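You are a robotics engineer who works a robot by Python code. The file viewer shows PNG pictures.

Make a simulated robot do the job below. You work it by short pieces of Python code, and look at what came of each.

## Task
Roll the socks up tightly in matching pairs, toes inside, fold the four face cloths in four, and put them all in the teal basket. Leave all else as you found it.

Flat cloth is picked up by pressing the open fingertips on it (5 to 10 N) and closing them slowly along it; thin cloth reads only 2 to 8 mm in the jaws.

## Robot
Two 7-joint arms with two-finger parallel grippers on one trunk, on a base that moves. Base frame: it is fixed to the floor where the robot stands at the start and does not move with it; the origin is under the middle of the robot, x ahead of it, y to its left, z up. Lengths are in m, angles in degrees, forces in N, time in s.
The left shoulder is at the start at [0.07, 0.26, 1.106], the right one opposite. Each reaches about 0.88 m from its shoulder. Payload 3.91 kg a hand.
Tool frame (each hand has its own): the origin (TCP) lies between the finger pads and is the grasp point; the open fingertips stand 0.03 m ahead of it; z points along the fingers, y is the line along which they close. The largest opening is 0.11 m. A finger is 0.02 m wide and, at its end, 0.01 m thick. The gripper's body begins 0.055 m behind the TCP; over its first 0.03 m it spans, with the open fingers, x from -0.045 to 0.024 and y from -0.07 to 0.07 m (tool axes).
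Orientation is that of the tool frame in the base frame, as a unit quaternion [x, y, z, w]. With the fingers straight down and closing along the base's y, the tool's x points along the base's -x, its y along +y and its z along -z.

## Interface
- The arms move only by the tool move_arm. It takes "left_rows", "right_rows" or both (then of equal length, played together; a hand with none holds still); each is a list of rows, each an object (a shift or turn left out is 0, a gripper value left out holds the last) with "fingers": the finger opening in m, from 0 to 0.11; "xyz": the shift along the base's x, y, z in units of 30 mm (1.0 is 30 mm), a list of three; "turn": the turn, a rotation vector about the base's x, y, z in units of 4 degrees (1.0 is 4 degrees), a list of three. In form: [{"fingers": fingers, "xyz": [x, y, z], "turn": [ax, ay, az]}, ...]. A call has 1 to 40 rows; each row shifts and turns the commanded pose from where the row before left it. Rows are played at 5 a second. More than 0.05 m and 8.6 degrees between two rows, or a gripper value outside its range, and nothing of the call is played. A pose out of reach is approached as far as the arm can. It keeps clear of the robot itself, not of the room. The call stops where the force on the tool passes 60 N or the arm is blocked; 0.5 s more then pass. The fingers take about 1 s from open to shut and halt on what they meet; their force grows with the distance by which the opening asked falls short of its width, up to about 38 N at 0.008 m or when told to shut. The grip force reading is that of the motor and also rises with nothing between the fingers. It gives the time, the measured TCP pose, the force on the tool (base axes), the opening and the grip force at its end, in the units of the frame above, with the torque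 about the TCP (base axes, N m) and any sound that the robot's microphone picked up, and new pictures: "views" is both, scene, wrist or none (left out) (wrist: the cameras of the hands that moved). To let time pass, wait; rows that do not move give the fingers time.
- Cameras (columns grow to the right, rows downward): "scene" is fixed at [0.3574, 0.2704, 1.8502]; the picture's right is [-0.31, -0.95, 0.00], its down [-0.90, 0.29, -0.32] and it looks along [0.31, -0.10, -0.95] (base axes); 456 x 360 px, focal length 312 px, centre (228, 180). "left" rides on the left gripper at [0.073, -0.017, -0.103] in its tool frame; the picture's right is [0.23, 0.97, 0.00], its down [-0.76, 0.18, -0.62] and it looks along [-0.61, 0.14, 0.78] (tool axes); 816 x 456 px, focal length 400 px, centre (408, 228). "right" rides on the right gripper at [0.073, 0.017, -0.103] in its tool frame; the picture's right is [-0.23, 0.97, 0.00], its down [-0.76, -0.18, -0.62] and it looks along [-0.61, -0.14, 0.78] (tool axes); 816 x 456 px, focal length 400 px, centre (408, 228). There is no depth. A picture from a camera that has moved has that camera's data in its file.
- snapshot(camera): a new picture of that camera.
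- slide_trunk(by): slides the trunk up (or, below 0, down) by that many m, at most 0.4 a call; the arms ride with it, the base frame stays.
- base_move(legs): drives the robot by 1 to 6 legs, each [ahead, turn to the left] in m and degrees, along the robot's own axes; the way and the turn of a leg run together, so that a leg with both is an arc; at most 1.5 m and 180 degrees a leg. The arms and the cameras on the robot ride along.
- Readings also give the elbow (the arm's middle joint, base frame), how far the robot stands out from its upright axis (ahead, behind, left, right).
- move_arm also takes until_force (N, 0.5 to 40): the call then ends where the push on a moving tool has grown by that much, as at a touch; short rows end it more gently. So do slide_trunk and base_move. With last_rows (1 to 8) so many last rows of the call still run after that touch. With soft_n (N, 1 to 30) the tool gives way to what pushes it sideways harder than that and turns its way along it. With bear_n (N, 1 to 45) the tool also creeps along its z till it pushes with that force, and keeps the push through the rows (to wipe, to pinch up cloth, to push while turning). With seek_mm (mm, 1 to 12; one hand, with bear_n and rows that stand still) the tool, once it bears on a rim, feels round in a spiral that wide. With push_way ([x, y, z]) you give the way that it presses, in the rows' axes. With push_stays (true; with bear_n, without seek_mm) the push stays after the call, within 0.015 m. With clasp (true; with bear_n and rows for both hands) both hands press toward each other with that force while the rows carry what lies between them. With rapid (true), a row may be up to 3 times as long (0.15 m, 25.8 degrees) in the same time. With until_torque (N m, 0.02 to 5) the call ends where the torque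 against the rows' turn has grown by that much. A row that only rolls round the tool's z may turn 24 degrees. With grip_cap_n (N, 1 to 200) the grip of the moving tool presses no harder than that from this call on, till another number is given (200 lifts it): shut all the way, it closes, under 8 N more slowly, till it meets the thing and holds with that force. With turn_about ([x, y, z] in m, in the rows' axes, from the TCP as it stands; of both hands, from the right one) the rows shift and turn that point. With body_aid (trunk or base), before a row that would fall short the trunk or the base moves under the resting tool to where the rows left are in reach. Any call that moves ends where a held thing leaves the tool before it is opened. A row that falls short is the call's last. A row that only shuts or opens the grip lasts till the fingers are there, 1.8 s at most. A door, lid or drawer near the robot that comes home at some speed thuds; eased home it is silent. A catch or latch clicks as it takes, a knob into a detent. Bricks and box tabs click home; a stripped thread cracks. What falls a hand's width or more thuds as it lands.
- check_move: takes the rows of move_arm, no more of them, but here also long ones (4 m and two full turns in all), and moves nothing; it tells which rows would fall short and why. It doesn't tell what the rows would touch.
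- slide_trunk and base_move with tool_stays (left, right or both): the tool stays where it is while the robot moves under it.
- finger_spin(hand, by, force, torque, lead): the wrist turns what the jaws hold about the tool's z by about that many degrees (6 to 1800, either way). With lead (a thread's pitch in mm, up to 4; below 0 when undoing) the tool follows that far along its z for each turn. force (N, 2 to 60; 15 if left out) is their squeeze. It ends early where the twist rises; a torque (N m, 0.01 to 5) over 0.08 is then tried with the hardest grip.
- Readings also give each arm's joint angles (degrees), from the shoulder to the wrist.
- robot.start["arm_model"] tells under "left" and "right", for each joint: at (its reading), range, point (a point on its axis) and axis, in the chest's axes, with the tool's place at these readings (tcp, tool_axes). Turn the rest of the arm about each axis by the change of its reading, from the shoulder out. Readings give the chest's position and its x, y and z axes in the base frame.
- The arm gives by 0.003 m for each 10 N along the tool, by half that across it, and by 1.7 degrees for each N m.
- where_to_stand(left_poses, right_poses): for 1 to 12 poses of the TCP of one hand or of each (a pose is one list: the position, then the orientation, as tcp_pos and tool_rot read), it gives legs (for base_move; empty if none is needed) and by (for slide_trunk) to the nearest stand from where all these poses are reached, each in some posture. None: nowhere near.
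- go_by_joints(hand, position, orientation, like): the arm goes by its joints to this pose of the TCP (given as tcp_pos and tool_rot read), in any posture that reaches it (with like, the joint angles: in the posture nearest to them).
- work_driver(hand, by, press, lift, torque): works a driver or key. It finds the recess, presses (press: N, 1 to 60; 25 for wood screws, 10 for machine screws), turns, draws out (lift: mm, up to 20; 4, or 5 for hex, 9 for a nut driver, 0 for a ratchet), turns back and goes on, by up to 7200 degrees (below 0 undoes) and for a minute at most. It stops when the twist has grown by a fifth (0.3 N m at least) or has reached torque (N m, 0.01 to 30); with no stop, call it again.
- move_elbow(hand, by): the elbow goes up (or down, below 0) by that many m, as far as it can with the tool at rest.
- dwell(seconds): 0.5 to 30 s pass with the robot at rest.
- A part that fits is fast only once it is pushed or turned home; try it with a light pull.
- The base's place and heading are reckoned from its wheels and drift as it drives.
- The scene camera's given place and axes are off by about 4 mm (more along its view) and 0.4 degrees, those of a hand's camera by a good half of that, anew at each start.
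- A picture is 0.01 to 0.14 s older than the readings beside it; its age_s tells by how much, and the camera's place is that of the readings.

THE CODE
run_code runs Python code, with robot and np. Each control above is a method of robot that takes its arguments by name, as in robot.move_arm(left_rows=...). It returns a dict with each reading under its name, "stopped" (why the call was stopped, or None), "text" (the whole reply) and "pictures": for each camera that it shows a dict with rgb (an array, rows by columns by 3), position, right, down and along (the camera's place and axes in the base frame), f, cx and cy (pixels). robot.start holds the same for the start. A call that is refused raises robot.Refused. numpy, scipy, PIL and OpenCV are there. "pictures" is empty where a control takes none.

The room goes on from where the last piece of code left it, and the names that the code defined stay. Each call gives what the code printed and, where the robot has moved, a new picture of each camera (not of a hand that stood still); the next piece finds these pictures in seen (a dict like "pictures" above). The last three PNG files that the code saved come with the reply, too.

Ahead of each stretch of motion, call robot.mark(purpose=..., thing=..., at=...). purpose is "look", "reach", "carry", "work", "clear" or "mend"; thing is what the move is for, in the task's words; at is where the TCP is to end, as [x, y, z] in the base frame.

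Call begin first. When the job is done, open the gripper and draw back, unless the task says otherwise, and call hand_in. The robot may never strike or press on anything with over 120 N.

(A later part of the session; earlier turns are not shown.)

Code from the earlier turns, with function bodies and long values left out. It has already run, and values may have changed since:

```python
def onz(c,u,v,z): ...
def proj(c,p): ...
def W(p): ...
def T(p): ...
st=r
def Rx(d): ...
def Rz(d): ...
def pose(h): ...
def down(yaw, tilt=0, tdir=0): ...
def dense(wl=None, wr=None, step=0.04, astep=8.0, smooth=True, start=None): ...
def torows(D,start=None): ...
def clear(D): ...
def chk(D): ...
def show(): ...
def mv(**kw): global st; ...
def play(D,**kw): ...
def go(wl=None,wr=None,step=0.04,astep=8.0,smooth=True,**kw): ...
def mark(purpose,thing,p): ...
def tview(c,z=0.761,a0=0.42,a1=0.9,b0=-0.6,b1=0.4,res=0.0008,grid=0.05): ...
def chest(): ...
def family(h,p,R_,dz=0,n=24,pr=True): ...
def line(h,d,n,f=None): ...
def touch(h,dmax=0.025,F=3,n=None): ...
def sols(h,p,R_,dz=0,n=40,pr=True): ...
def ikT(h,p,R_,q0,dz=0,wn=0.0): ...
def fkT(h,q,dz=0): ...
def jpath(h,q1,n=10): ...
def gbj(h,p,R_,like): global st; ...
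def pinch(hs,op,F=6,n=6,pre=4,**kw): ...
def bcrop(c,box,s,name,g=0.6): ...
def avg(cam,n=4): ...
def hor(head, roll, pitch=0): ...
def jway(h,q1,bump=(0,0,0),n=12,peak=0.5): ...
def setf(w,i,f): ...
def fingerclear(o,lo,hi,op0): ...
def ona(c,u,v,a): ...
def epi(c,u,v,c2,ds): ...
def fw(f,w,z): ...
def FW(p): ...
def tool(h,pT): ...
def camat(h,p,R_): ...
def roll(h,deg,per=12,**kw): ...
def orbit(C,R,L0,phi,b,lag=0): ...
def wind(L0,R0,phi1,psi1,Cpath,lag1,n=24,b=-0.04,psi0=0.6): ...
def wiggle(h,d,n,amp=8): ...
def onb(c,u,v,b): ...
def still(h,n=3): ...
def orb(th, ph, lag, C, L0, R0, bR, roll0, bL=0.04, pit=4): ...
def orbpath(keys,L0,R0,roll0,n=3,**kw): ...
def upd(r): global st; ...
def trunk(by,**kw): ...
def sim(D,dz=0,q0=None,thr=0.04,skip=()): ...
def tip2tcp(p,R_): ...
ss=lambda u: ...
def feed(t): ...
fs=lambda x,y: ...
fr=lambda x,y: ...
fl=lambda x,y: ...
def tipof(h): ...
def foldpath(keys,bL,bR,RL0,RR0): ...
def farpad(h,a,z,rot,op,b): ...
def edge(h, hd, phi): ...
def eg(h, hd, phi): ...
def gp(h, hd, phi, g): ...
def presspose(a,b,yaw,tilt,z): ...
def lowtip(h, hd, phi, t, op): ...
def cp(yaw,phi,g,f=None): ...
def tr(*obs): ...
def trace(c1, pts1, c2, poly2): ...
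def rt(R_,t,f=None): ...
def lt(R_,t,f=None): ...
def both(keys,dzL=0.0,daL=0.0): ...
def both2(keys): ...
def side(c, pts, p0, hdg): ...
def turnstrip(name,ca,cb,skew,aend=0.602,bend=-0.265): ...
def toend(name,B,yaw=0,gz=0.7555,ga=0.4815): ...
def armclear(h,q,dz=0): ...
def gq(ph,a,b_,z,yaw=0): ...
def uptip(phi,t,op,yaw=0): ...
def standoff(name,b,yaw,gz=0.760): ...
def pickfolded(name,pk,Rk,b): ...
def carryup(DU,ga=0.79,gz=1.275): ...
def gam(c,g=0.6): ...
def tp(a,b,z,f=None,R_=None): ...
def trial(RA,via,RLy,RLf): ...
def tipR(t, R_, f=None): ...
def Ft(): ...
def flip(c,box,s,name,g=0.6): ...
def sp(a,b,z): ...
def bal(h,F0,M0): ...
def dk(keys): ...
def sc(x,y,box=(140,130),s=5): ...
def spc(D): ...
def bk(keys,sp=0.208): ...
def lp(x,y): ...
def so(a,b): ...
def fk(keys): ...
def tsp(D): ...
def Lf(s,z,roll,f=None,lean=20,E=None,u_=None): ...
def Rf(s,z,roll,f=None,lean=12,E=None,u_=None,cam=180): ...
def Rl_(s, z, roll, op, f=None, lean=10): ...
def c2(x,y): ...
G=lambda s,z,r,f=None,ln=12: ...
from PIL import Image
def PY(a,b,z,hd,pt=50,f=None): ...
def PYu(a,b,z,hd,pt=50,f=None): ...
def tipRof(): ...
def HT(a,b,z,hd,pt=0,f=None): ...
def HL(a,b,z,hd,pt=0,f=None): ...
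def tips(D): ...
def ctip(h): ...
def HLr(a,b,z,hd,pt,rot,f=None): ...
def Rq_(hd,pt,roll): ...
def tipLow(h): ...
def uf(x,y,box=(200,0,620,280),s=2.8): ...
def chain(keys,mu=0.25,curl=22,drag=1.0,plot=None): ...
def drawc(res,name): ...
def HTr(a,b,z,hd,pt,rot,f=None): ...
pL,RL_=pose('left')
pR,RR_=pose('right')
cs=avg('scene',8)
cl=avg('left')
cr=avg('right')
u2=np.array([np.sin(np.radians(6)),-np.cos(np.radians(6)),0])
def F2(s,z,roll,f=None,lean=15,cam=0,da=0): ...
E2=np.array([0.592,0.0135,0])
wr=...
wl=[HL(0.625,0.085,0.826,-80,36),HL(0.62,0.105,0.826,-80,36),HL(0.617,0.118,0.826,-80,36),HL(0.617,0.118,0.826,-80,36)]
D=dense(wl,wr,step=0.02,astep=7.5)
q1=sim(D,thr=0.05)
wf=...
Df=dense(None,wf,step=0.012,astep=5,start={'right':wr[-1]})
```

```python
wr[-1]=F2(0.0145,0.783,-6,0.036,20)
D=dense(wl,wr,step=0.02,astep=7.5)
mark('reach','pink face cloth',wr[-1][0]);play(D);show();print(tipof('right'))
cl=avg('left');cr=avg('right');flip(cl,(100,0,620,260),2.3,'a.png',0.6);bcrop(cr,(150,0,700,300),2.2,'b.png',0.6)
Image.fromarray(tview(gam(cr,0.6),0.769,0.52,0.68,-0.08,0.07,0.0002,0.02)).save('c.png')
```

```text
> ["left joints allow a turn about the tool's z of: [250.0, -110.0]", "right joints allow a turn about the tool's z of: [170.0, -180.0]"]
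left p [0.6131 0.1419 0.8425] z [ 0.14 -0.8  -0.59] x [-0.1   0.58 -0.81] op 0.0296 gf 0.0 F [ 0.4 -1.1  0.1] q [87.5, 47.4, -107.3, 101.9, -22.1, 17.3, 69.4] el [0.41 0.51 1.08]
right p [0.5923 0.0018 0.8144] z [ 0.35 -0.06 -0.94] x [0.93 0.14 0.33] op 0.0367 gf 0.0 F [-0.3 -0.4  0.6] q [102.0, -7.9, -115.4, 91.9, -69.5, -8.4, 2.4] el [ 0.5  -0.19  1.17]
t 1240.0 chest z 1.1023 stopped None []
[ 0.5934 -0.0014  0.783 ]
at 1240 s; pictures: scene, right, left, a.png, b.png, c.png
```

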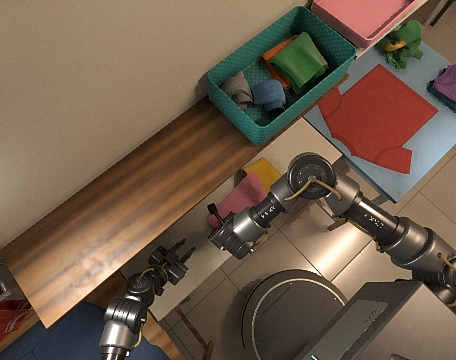

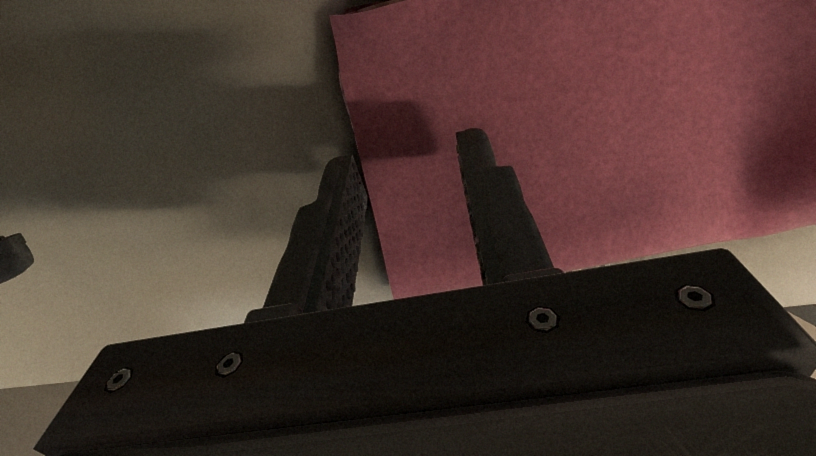

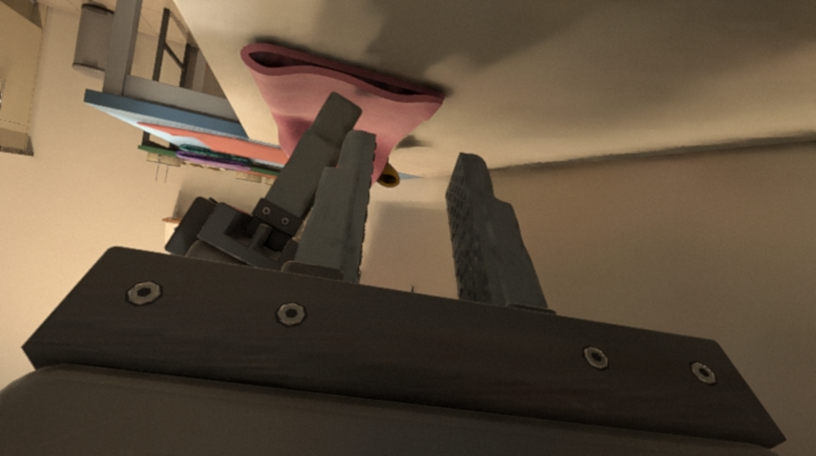

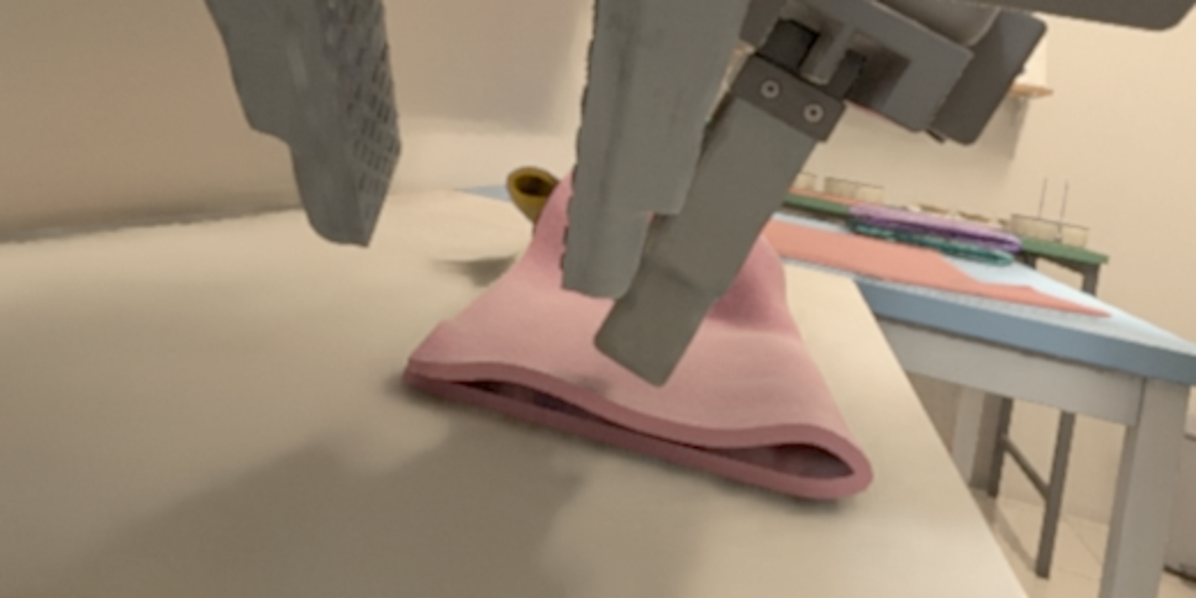

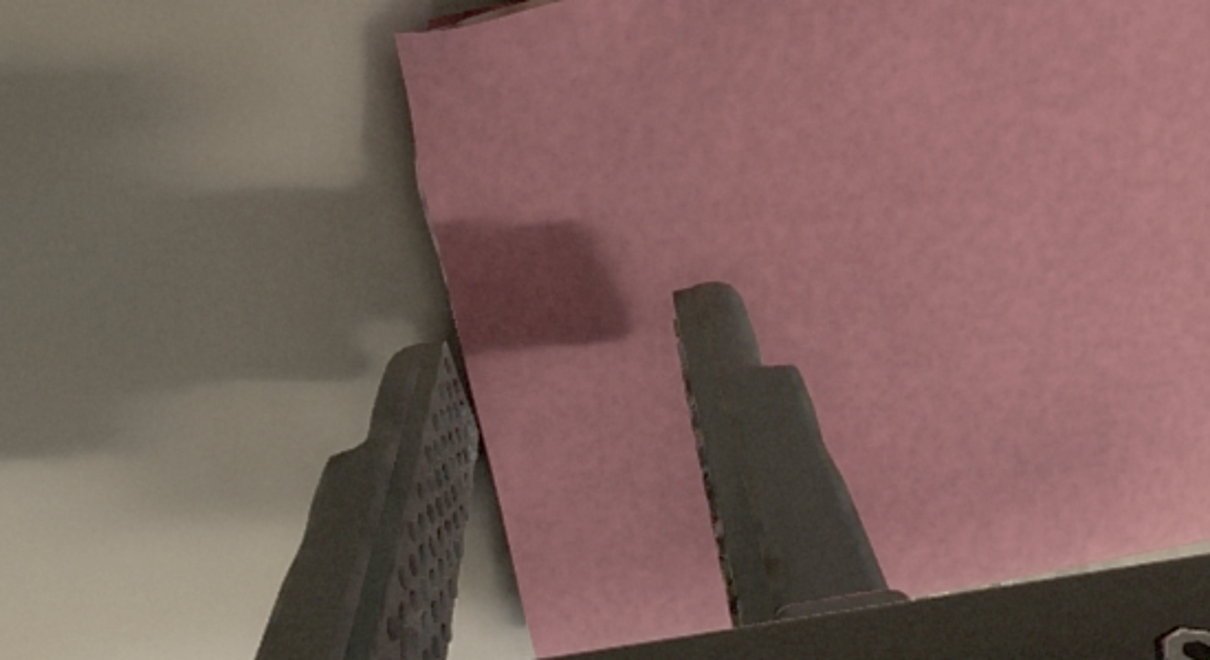

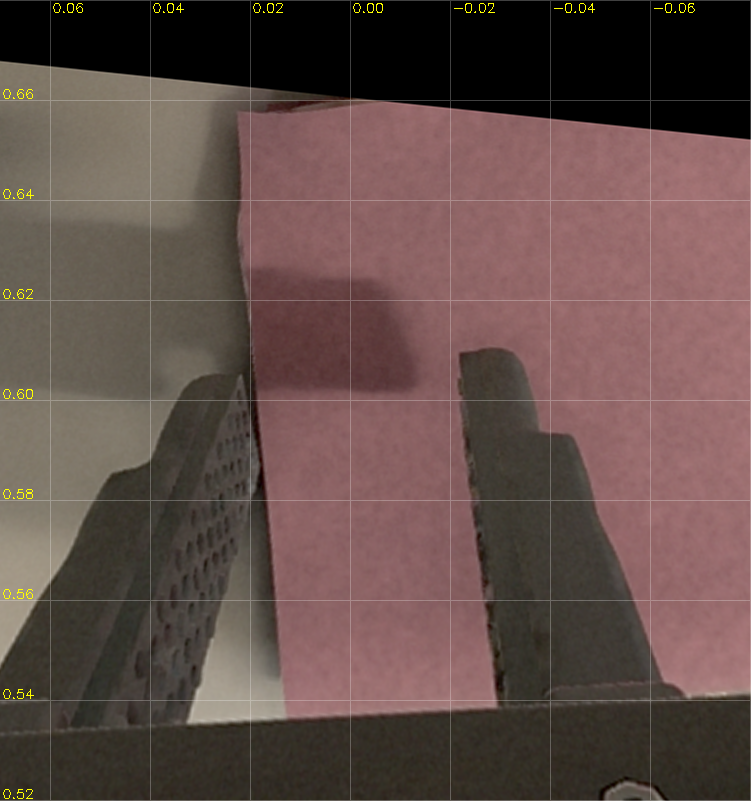

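```python
E2=np.array([0.592,0.0185,0])
F0=np.array(st['right_wrist_force']);M0=np.array(st['right_moment'])
w=[F2(0.0145,0.779,-6,0.036,20),F2(0.0145,0.7665,-6,0.036,20)]
mark('reach','pink face cloth',w[-1][0]);go(None,w,step=0.006,smooth=False)
mv(right_rows=[{},{},{},{}],bear_n=8,push_way=[0,0,-1]);print(tipof('right'));bal('right',F0,M0)
cl=avg('left');cr=avg('right');flip(cl,(200,0,500,180),4,'a.png',0.6);bcrop(cr,(250,50,600,300),3,'b.png',0.55)
```

```text
> ["right joints allow a turn about the tool's z of: [170.0, -170.0]"]
  > ["right joints allow a turn about the tool's z of: [170.0, -170.0]"]
[0.594  0.0044 0.7631]
F [ 0.29 -0.34  4.4 ] M [-0.084 -0.018  0.02 ] load offset along +y 0.0135
at 1242 s; pictures: scene, right, a.png, b.png
```

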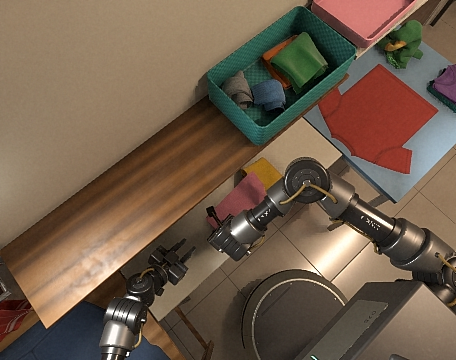

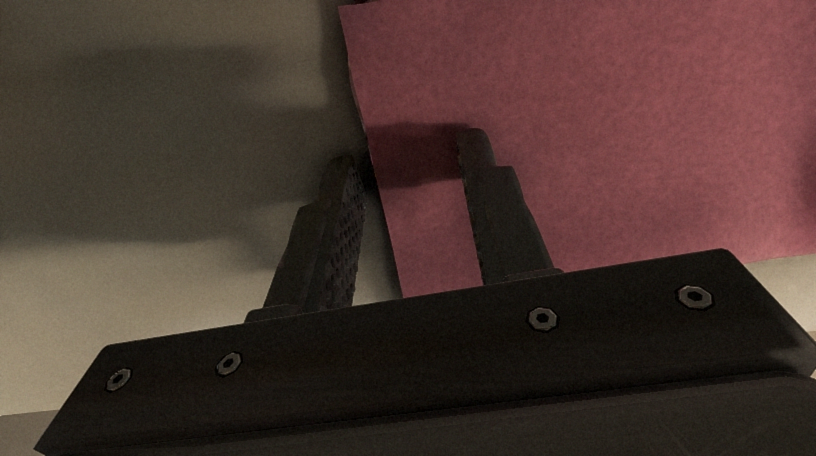

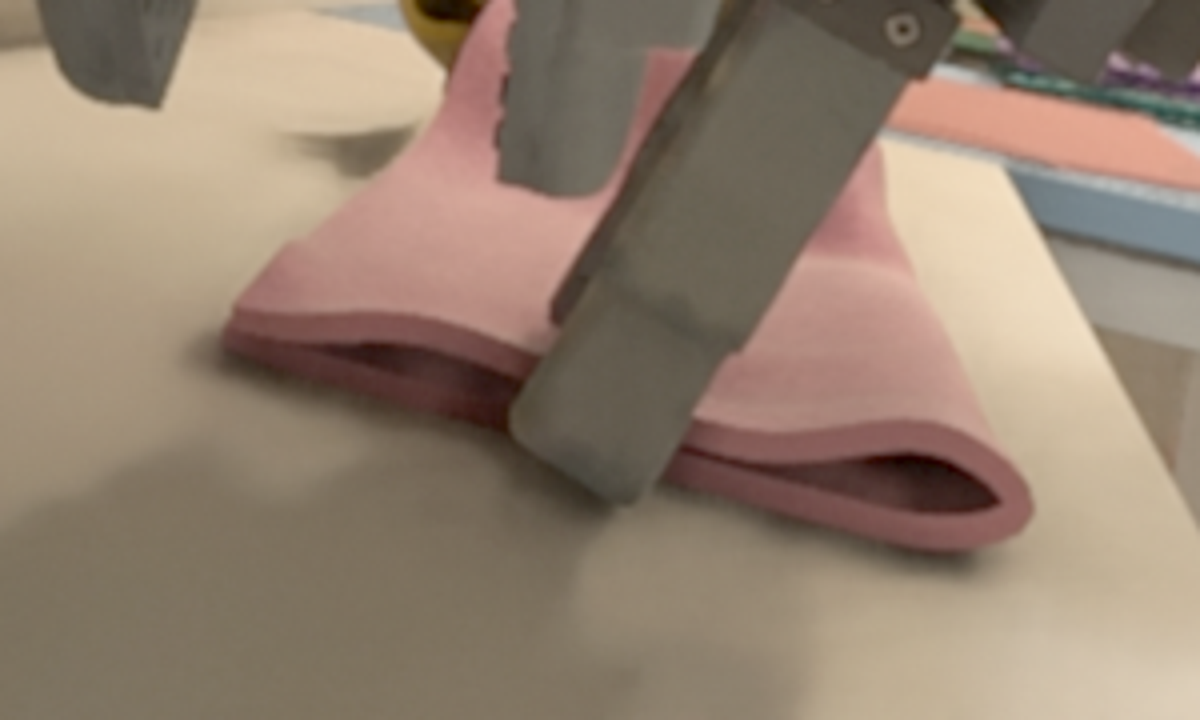

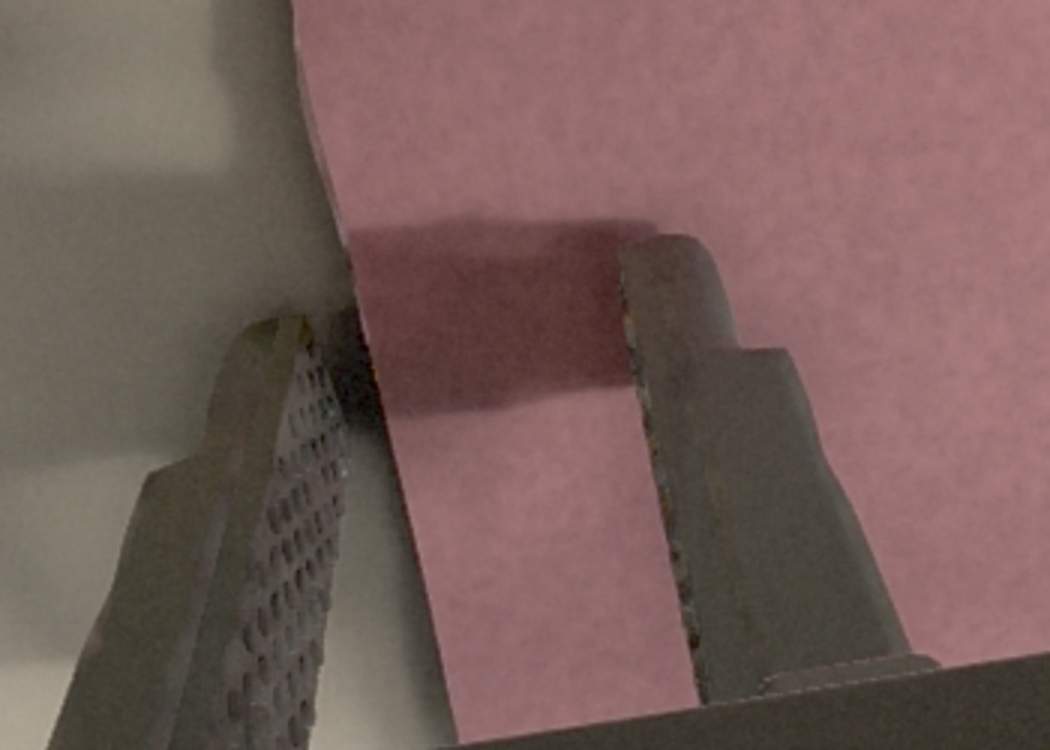

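```python
pinch(['right'],0.036,F=8.5,n=7,pre=1,grip_cap_n=18)
print(st['right_opening'],st['right_finger_force'],tipof('right'))
cl=avg('left');cr=avg('right');flip(cl,(200,0,500,180),4,'a.png',0.6);bcrop(cr,(250,0,600,300),3,'b.png',0.55)
```

```text
> ["right joints allow a turn about the tool's z of: [170.0, -170.0]"]
0.0102 18.9 [0.594  0.0035 0.764 ]
at 1246 s; pictures: scene, right, a.png, b.png
```

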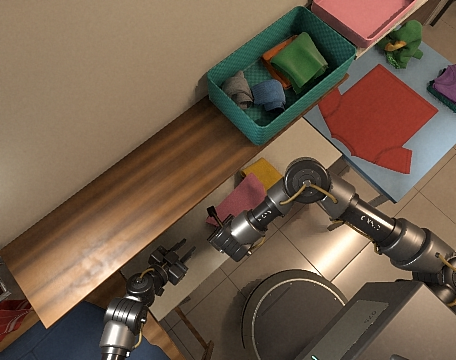

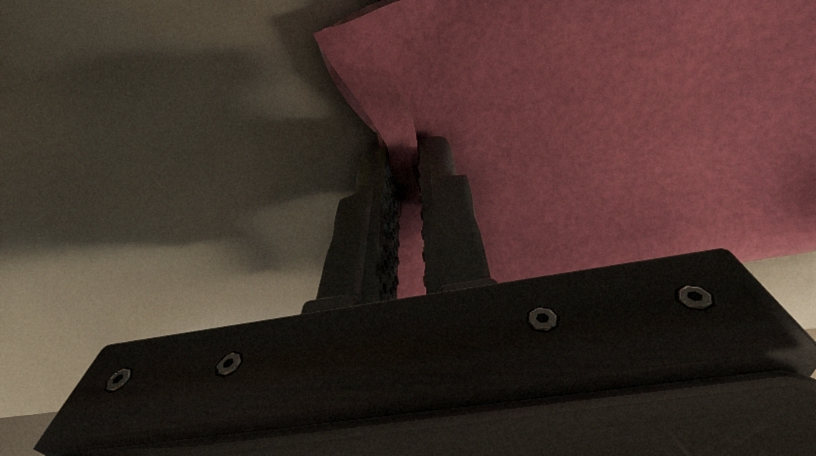

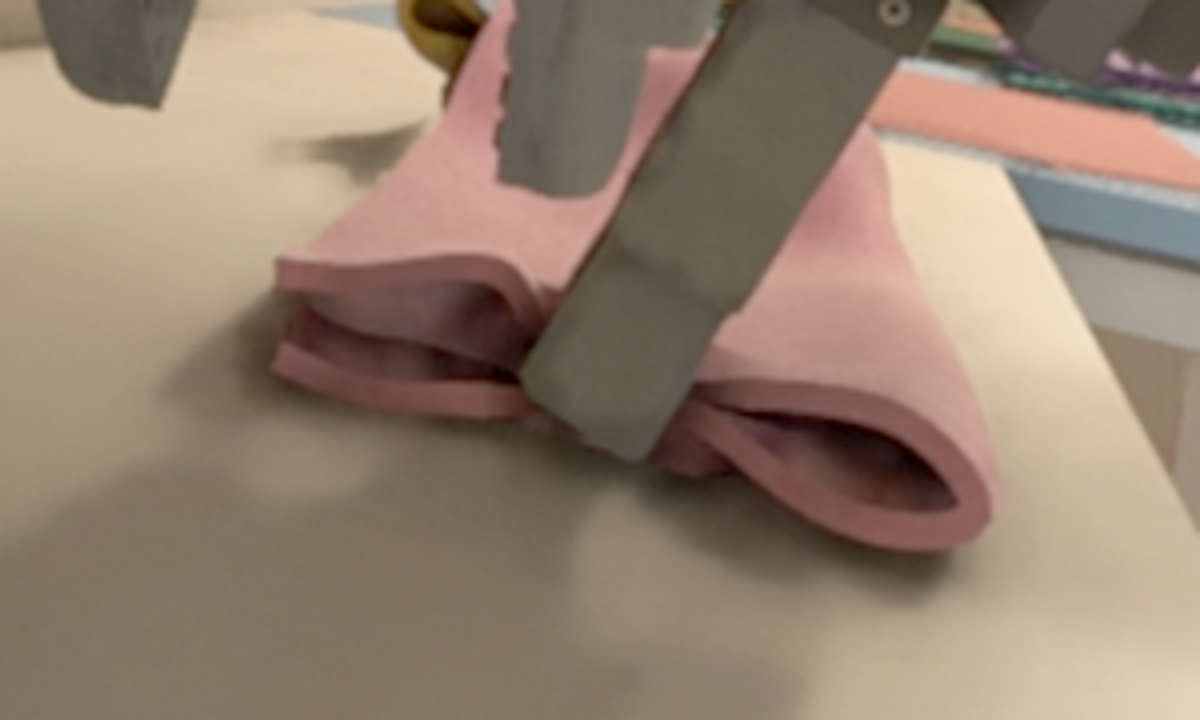

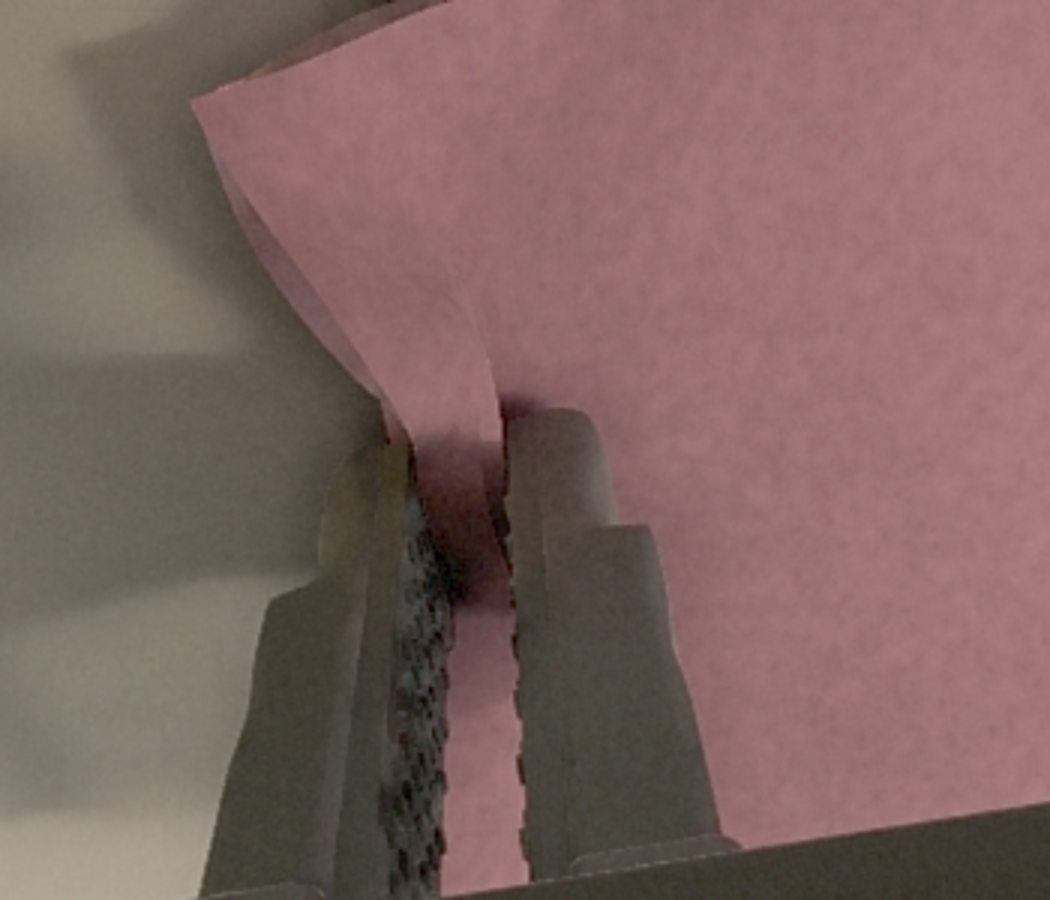

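```python
E2=np.array([0.592,0.025,0])
wf=[F2(0.024,0.778,-3,None,21),F2(0.04,0.80,4,None,23),F2(0.07,0.828,17,None,26)]
Df=dense(None,wf,step=0.011,astep=5);print(clear(Df));sim(Df,thr=0.05)
mark('work','pink face cloth',F2(0.198,0.826,63,None,22)[0]);play(Df);show()
cs=avg('scene',6);cl=avg('left');cr=avg('right');flip(cl,(150,0,600,260),2.6,'a.png',0.6);bcrop(cr,(150,0,816,300),1.8,'b.png',0.55)
Image.fromarray(tview(gam(cs,0.7),0.77,0.44,0.74,-0.36,0.10,0.0004)).save('c.png')
```

```text
{}
right q [ 102.   17. -110.  113.  -54.  -21.   -1.] el [ 0.49 -0.36  1.17] err 0.0 margin 16 {'table': (0.007, 0)}
  > ["right joints allow a turn about the tool's z of: [180.0, -180.0]"]
left p [0.6131 0.142  0.8429] z [ 0.14 -0.8  -0.59] x [-0.1   0.58 -0.81] op 0.0296 gf 0.0 F [ 0.3 -1.   0.1] q [87.5, 47.4, -107.3, 101.9, -22.1, 17.3, 69.4] el [0.41 0.51 1.08]
right p [ 0.5964 -0.0532  0.8541] z [ 0.41  0.31 -0.86] x [ 0.91 -0.03  0.42] op 0.0102 gf 19.0 F [ 0.  -0.4  0.1] q [101.0, 17.5, -109.2, 112.4, -54.0, -21.5, -1.1] el [ 0.49 -0.36  1.16]
t 1248.6 chest z 1.1023 stopped None []
at 1249 s; pictures: scene, right, a.png, b.png, c.png
```

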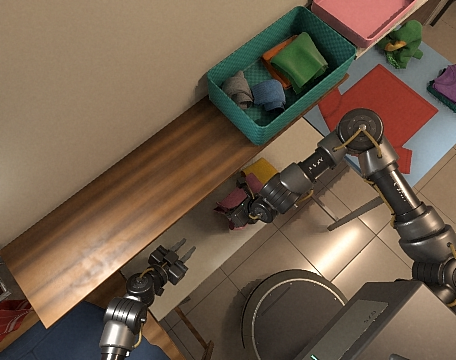

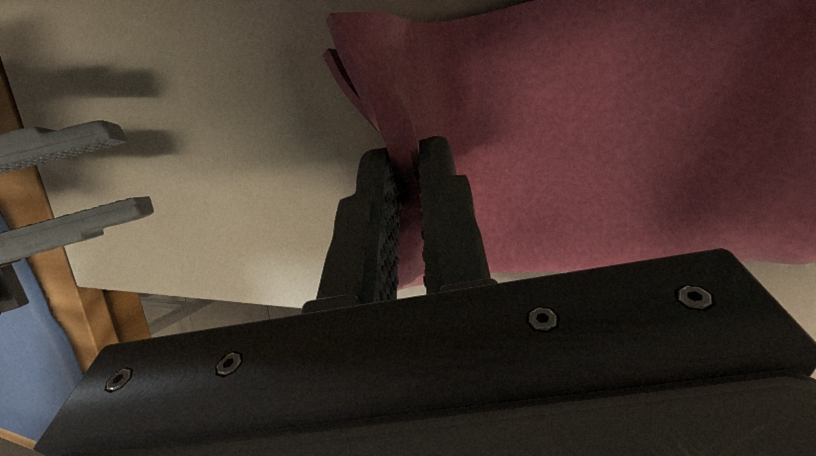

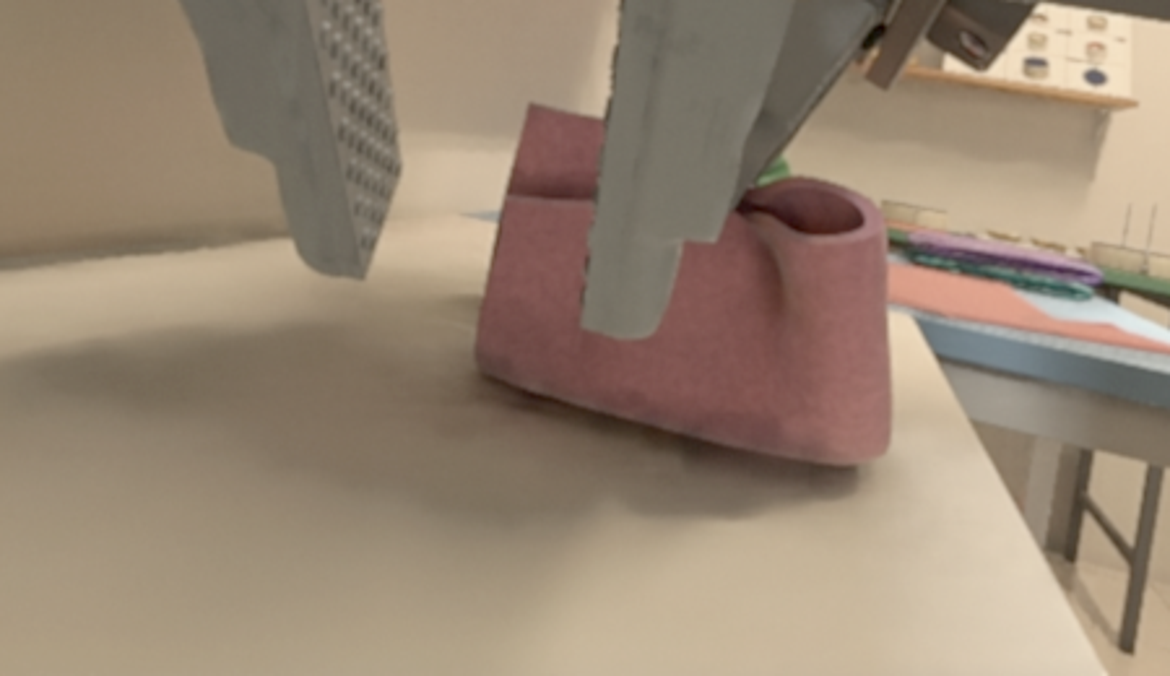

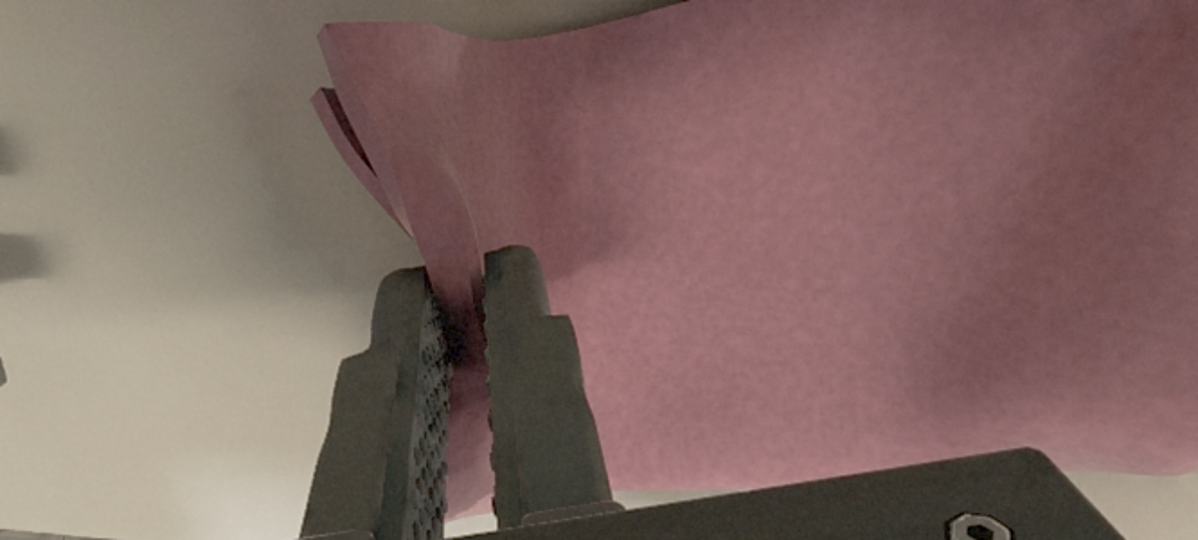

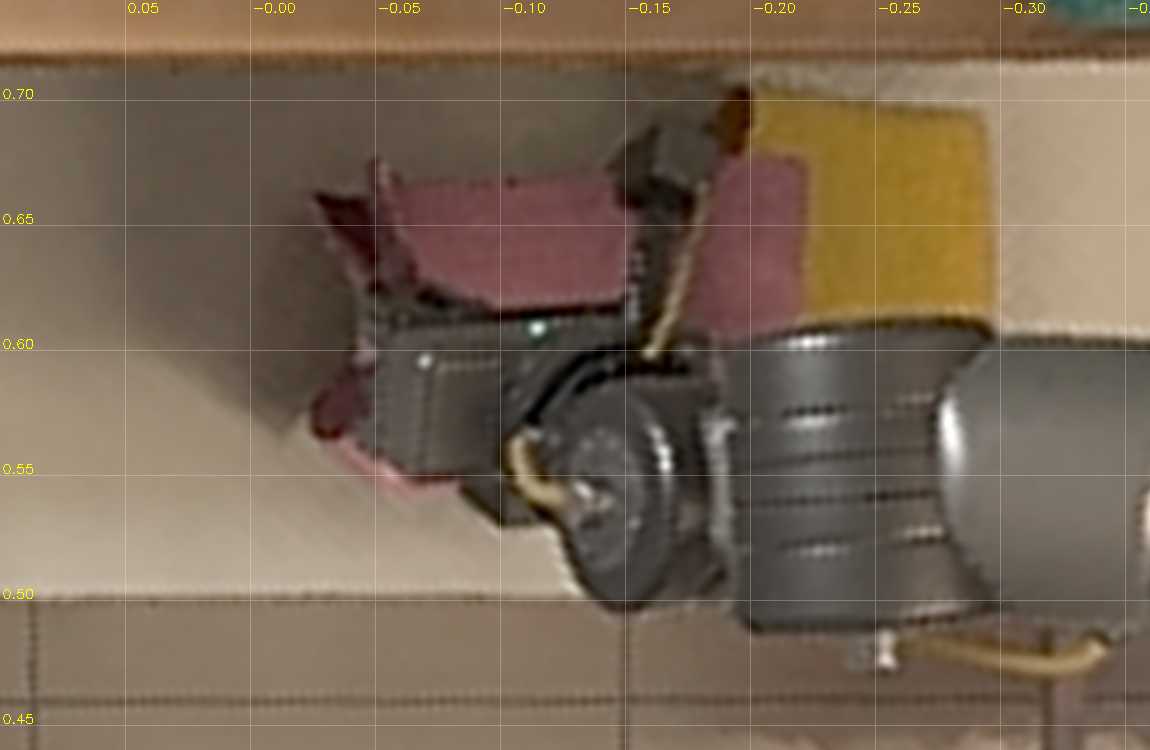

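```python
wf=[F2(0.115,0.851,33,None,28),F2(0.16,0.85,48,None,27),F2(0.192,0.838,58,None,24)]
Df=dense(None,wf,step=0.012,astep=5);print(clear(Df));sim(Df,thr=0.05)
play(Df);show();print(ctip('right'))
cs=avg('scene',6);cl=avg('left');cr=avg('right');flip(cl,(200,40,480,240),4,'a.png',0.6);bcrop(cr,(0,0,816,300),1.5,'b.png',0.55)
Image.fromarray(tview(gam(cs,0.7),0.79,0.48,0.74,-0.34,0.0,0.0003)).save('c.png')
```

```text
{}
right q [  82.   56. -103.  109.  -15.    9.  -32.] el [ 0.37 -0.57  1.06] err 0.0 margin 26 {}
  > ["right joints allow a turn about the tool's z of: [210.0, -140.0]"]
left p [0.6131 0.1419 0.8429] z [ 0.14 -0.8  -0.59] x [-0.1   0.58 -0.81] op 0.0296 gf 0.1 F [ 0.3 -0.7  0.1] q [88.1, 47.6, -107.1, 102.3, -22.5, 17.4, 69.9] el [0.41 0.51 1.08]
right p [ 0.6116 -0.1935  0.8548] z [ 0.33  0.82 -0.48] x [ 0.94 -0.25  0.22] op 0.0105 gf 19.4 F [ 0.  -0.4 -0.3] q [82.3, 56.0, -103.1, 109.0, -14.1, 9.0, -31.4] el [ 0.36 -0.57  1.06]
t 1251.7 chest z 1.097 stopped None []
[ 0.6214 -0.169   0.8405]
at 1252 s; pictures: scene, right, a.png, b.png, c.png
```

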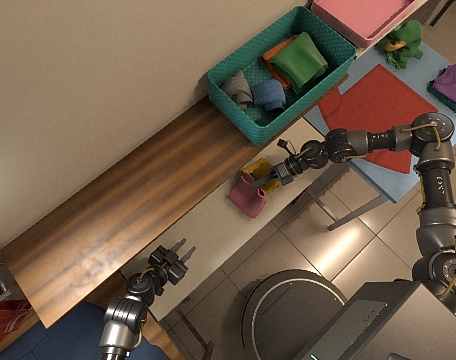

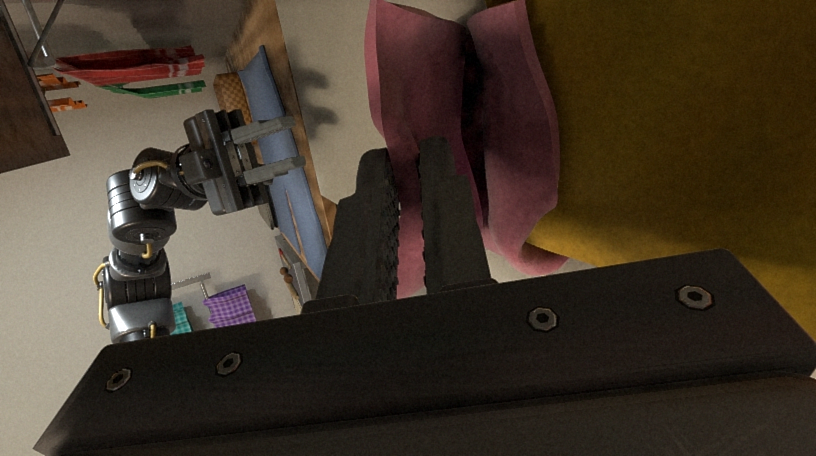

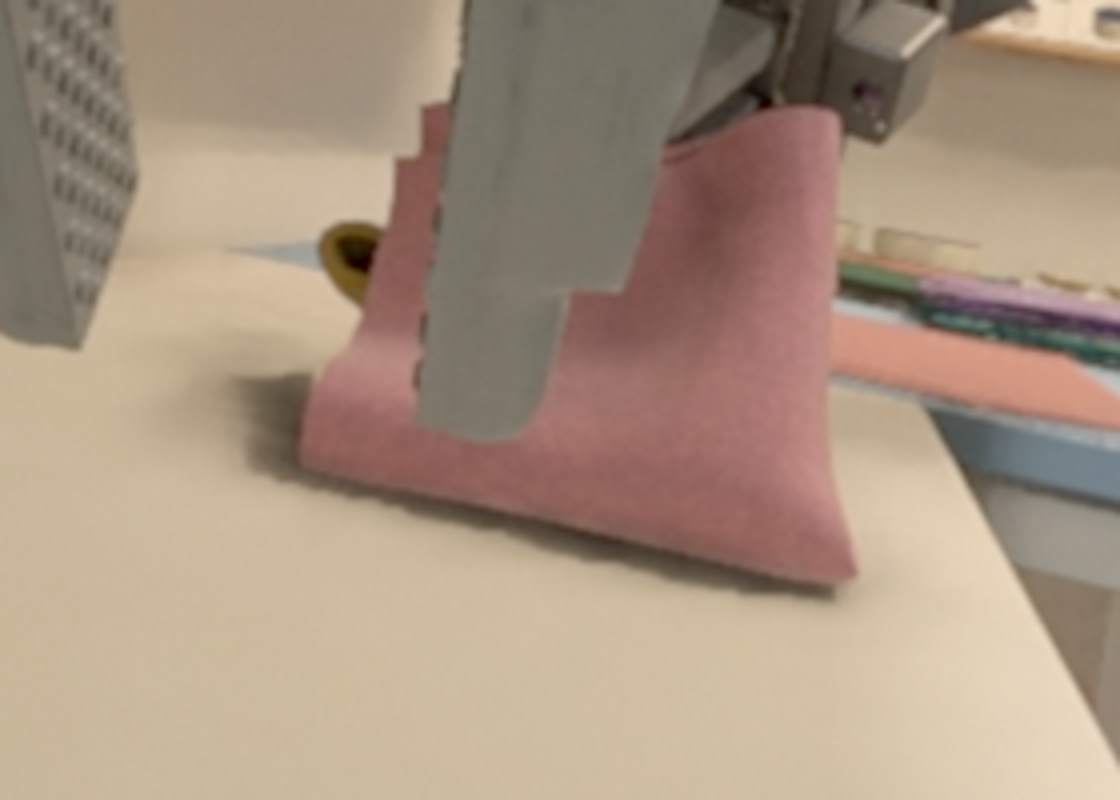

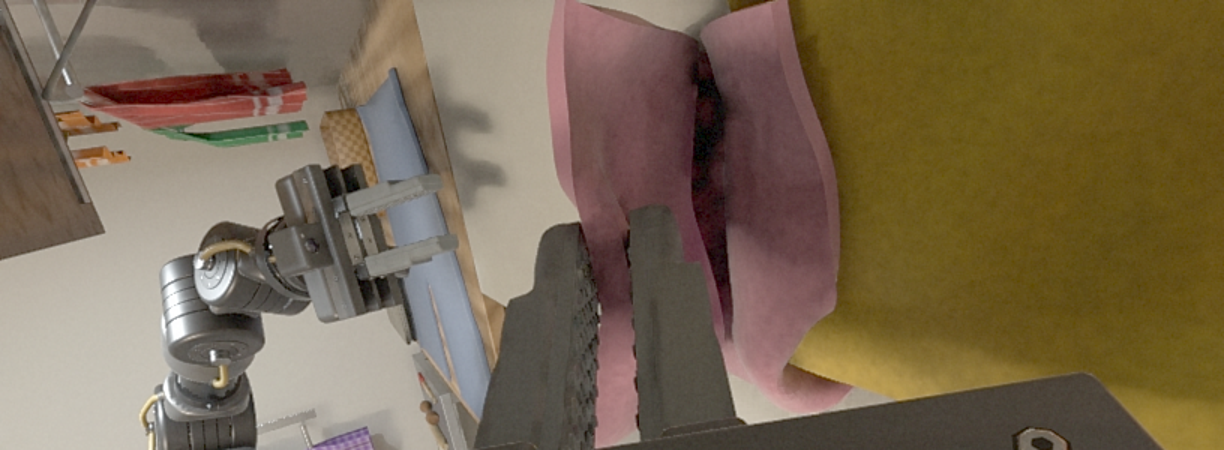

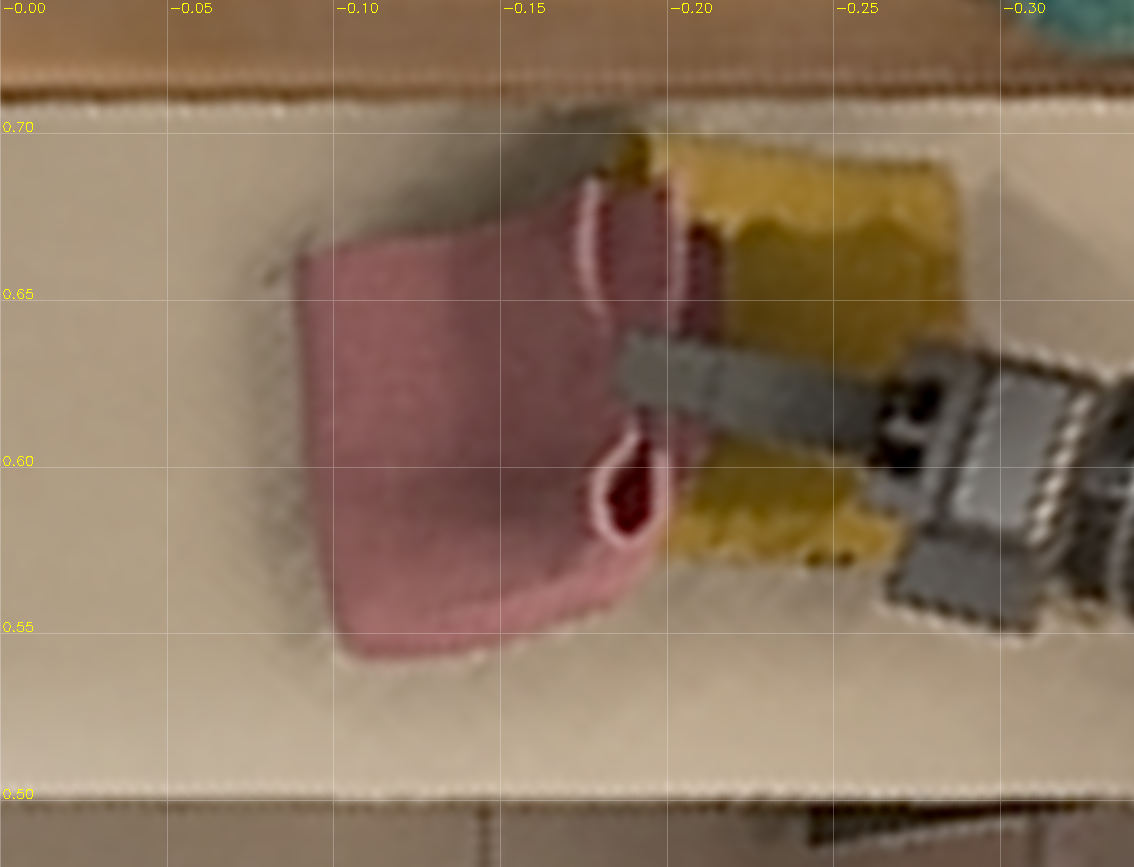

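```python
wf=[F2(0.21,0.83,68,None,22,0,-0.007)]
Df=dense(None,wf,step=0.008,astep=4);print(clear(Df));sim(Df,thr=0.05)
play(Df);print(ctip('right'),T(st['right_wrist_force']));c1=avg('right')
p,R_=pose('right')
mark('clear','pink face cloth',p+[-0.01,-0.05,0.03])
mv(right_rows=[{'fingers':0.018},{'fingers':0.026},{'fingers':0.026}],grip_cap_n=200);print(T(st['right_wrist_force']));c2=avg('right')
go(None,[(p+[-0.003,-0.022,0.006],R_,0.028),(p+[-0.012,-0.05,0.022],R_,0.03)],step=0.012);show()
cs=avg('scene',6);cl=avg('left');cr=avg('right');flip(cl,(200,40,480,240),4,'a.png',0.6)
Image.fromarray(np.vstack([gam(c,0.55)['rgb'][:300,150:750] for c in (c1,c2,cr)])).resize((840,1260)).save('b.png')
Image.fromarray(tview(gam(cs,0.7),0.79,0.48,0.74,-0.34,0.0,0.0003)).save('c.png')
```

```text
{('right', 'table'): (0.03, 2)}
right q [  76.   58. -102.  103.   -6.   21.  -32.] el [ 0.35 -0.58  1.04] err 0.0 margin 37 {'table': (0.03, 2)}
  > ["right joints allow a turn about the tool's z of: [210.0, -150.0]"]
[ 0.6172 -0.1866  0.831 ] [ 0.1562 -0.3945 -0.3   ]
  > ["right joints allow a turn about the tool's z of: [210.0, -150.0]"]
[ 0.1685 -0.6177 -0.3   ]
  > ["right joints allow a turn about the tool's z of: [210.0, -140.0]"]
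left p [0.613  0.1418 0.8428] z [ 0.14 -0.8  -0.59] x [-0.1   0.58 -0.81] op 0.0296 gf 0.0 F [ 0.1 -0.6 -0.1] q [88.1, 47.6, -107.1, 102.3, -22.5, 17.4, 69.9] el [0.41 0.51 1.08]
right p [ 0.5965 -0.2639  0.8631] z [ 0.29  0.89 -0.35] x [ 0.96 -0.25  0.14] op 0.0303 gf 0.0 F [ 0.3 -0.3 -0.6] q [77.6, 65.1, -100.8, 104.4, -9.1, 27.1, -32.4] el [ 0.31 -0.6   1.05]
t 1255.9 chest z 1.097 stopped None []
at 1256 s; pictures: scene, right, a.png, b.png, c.png
```

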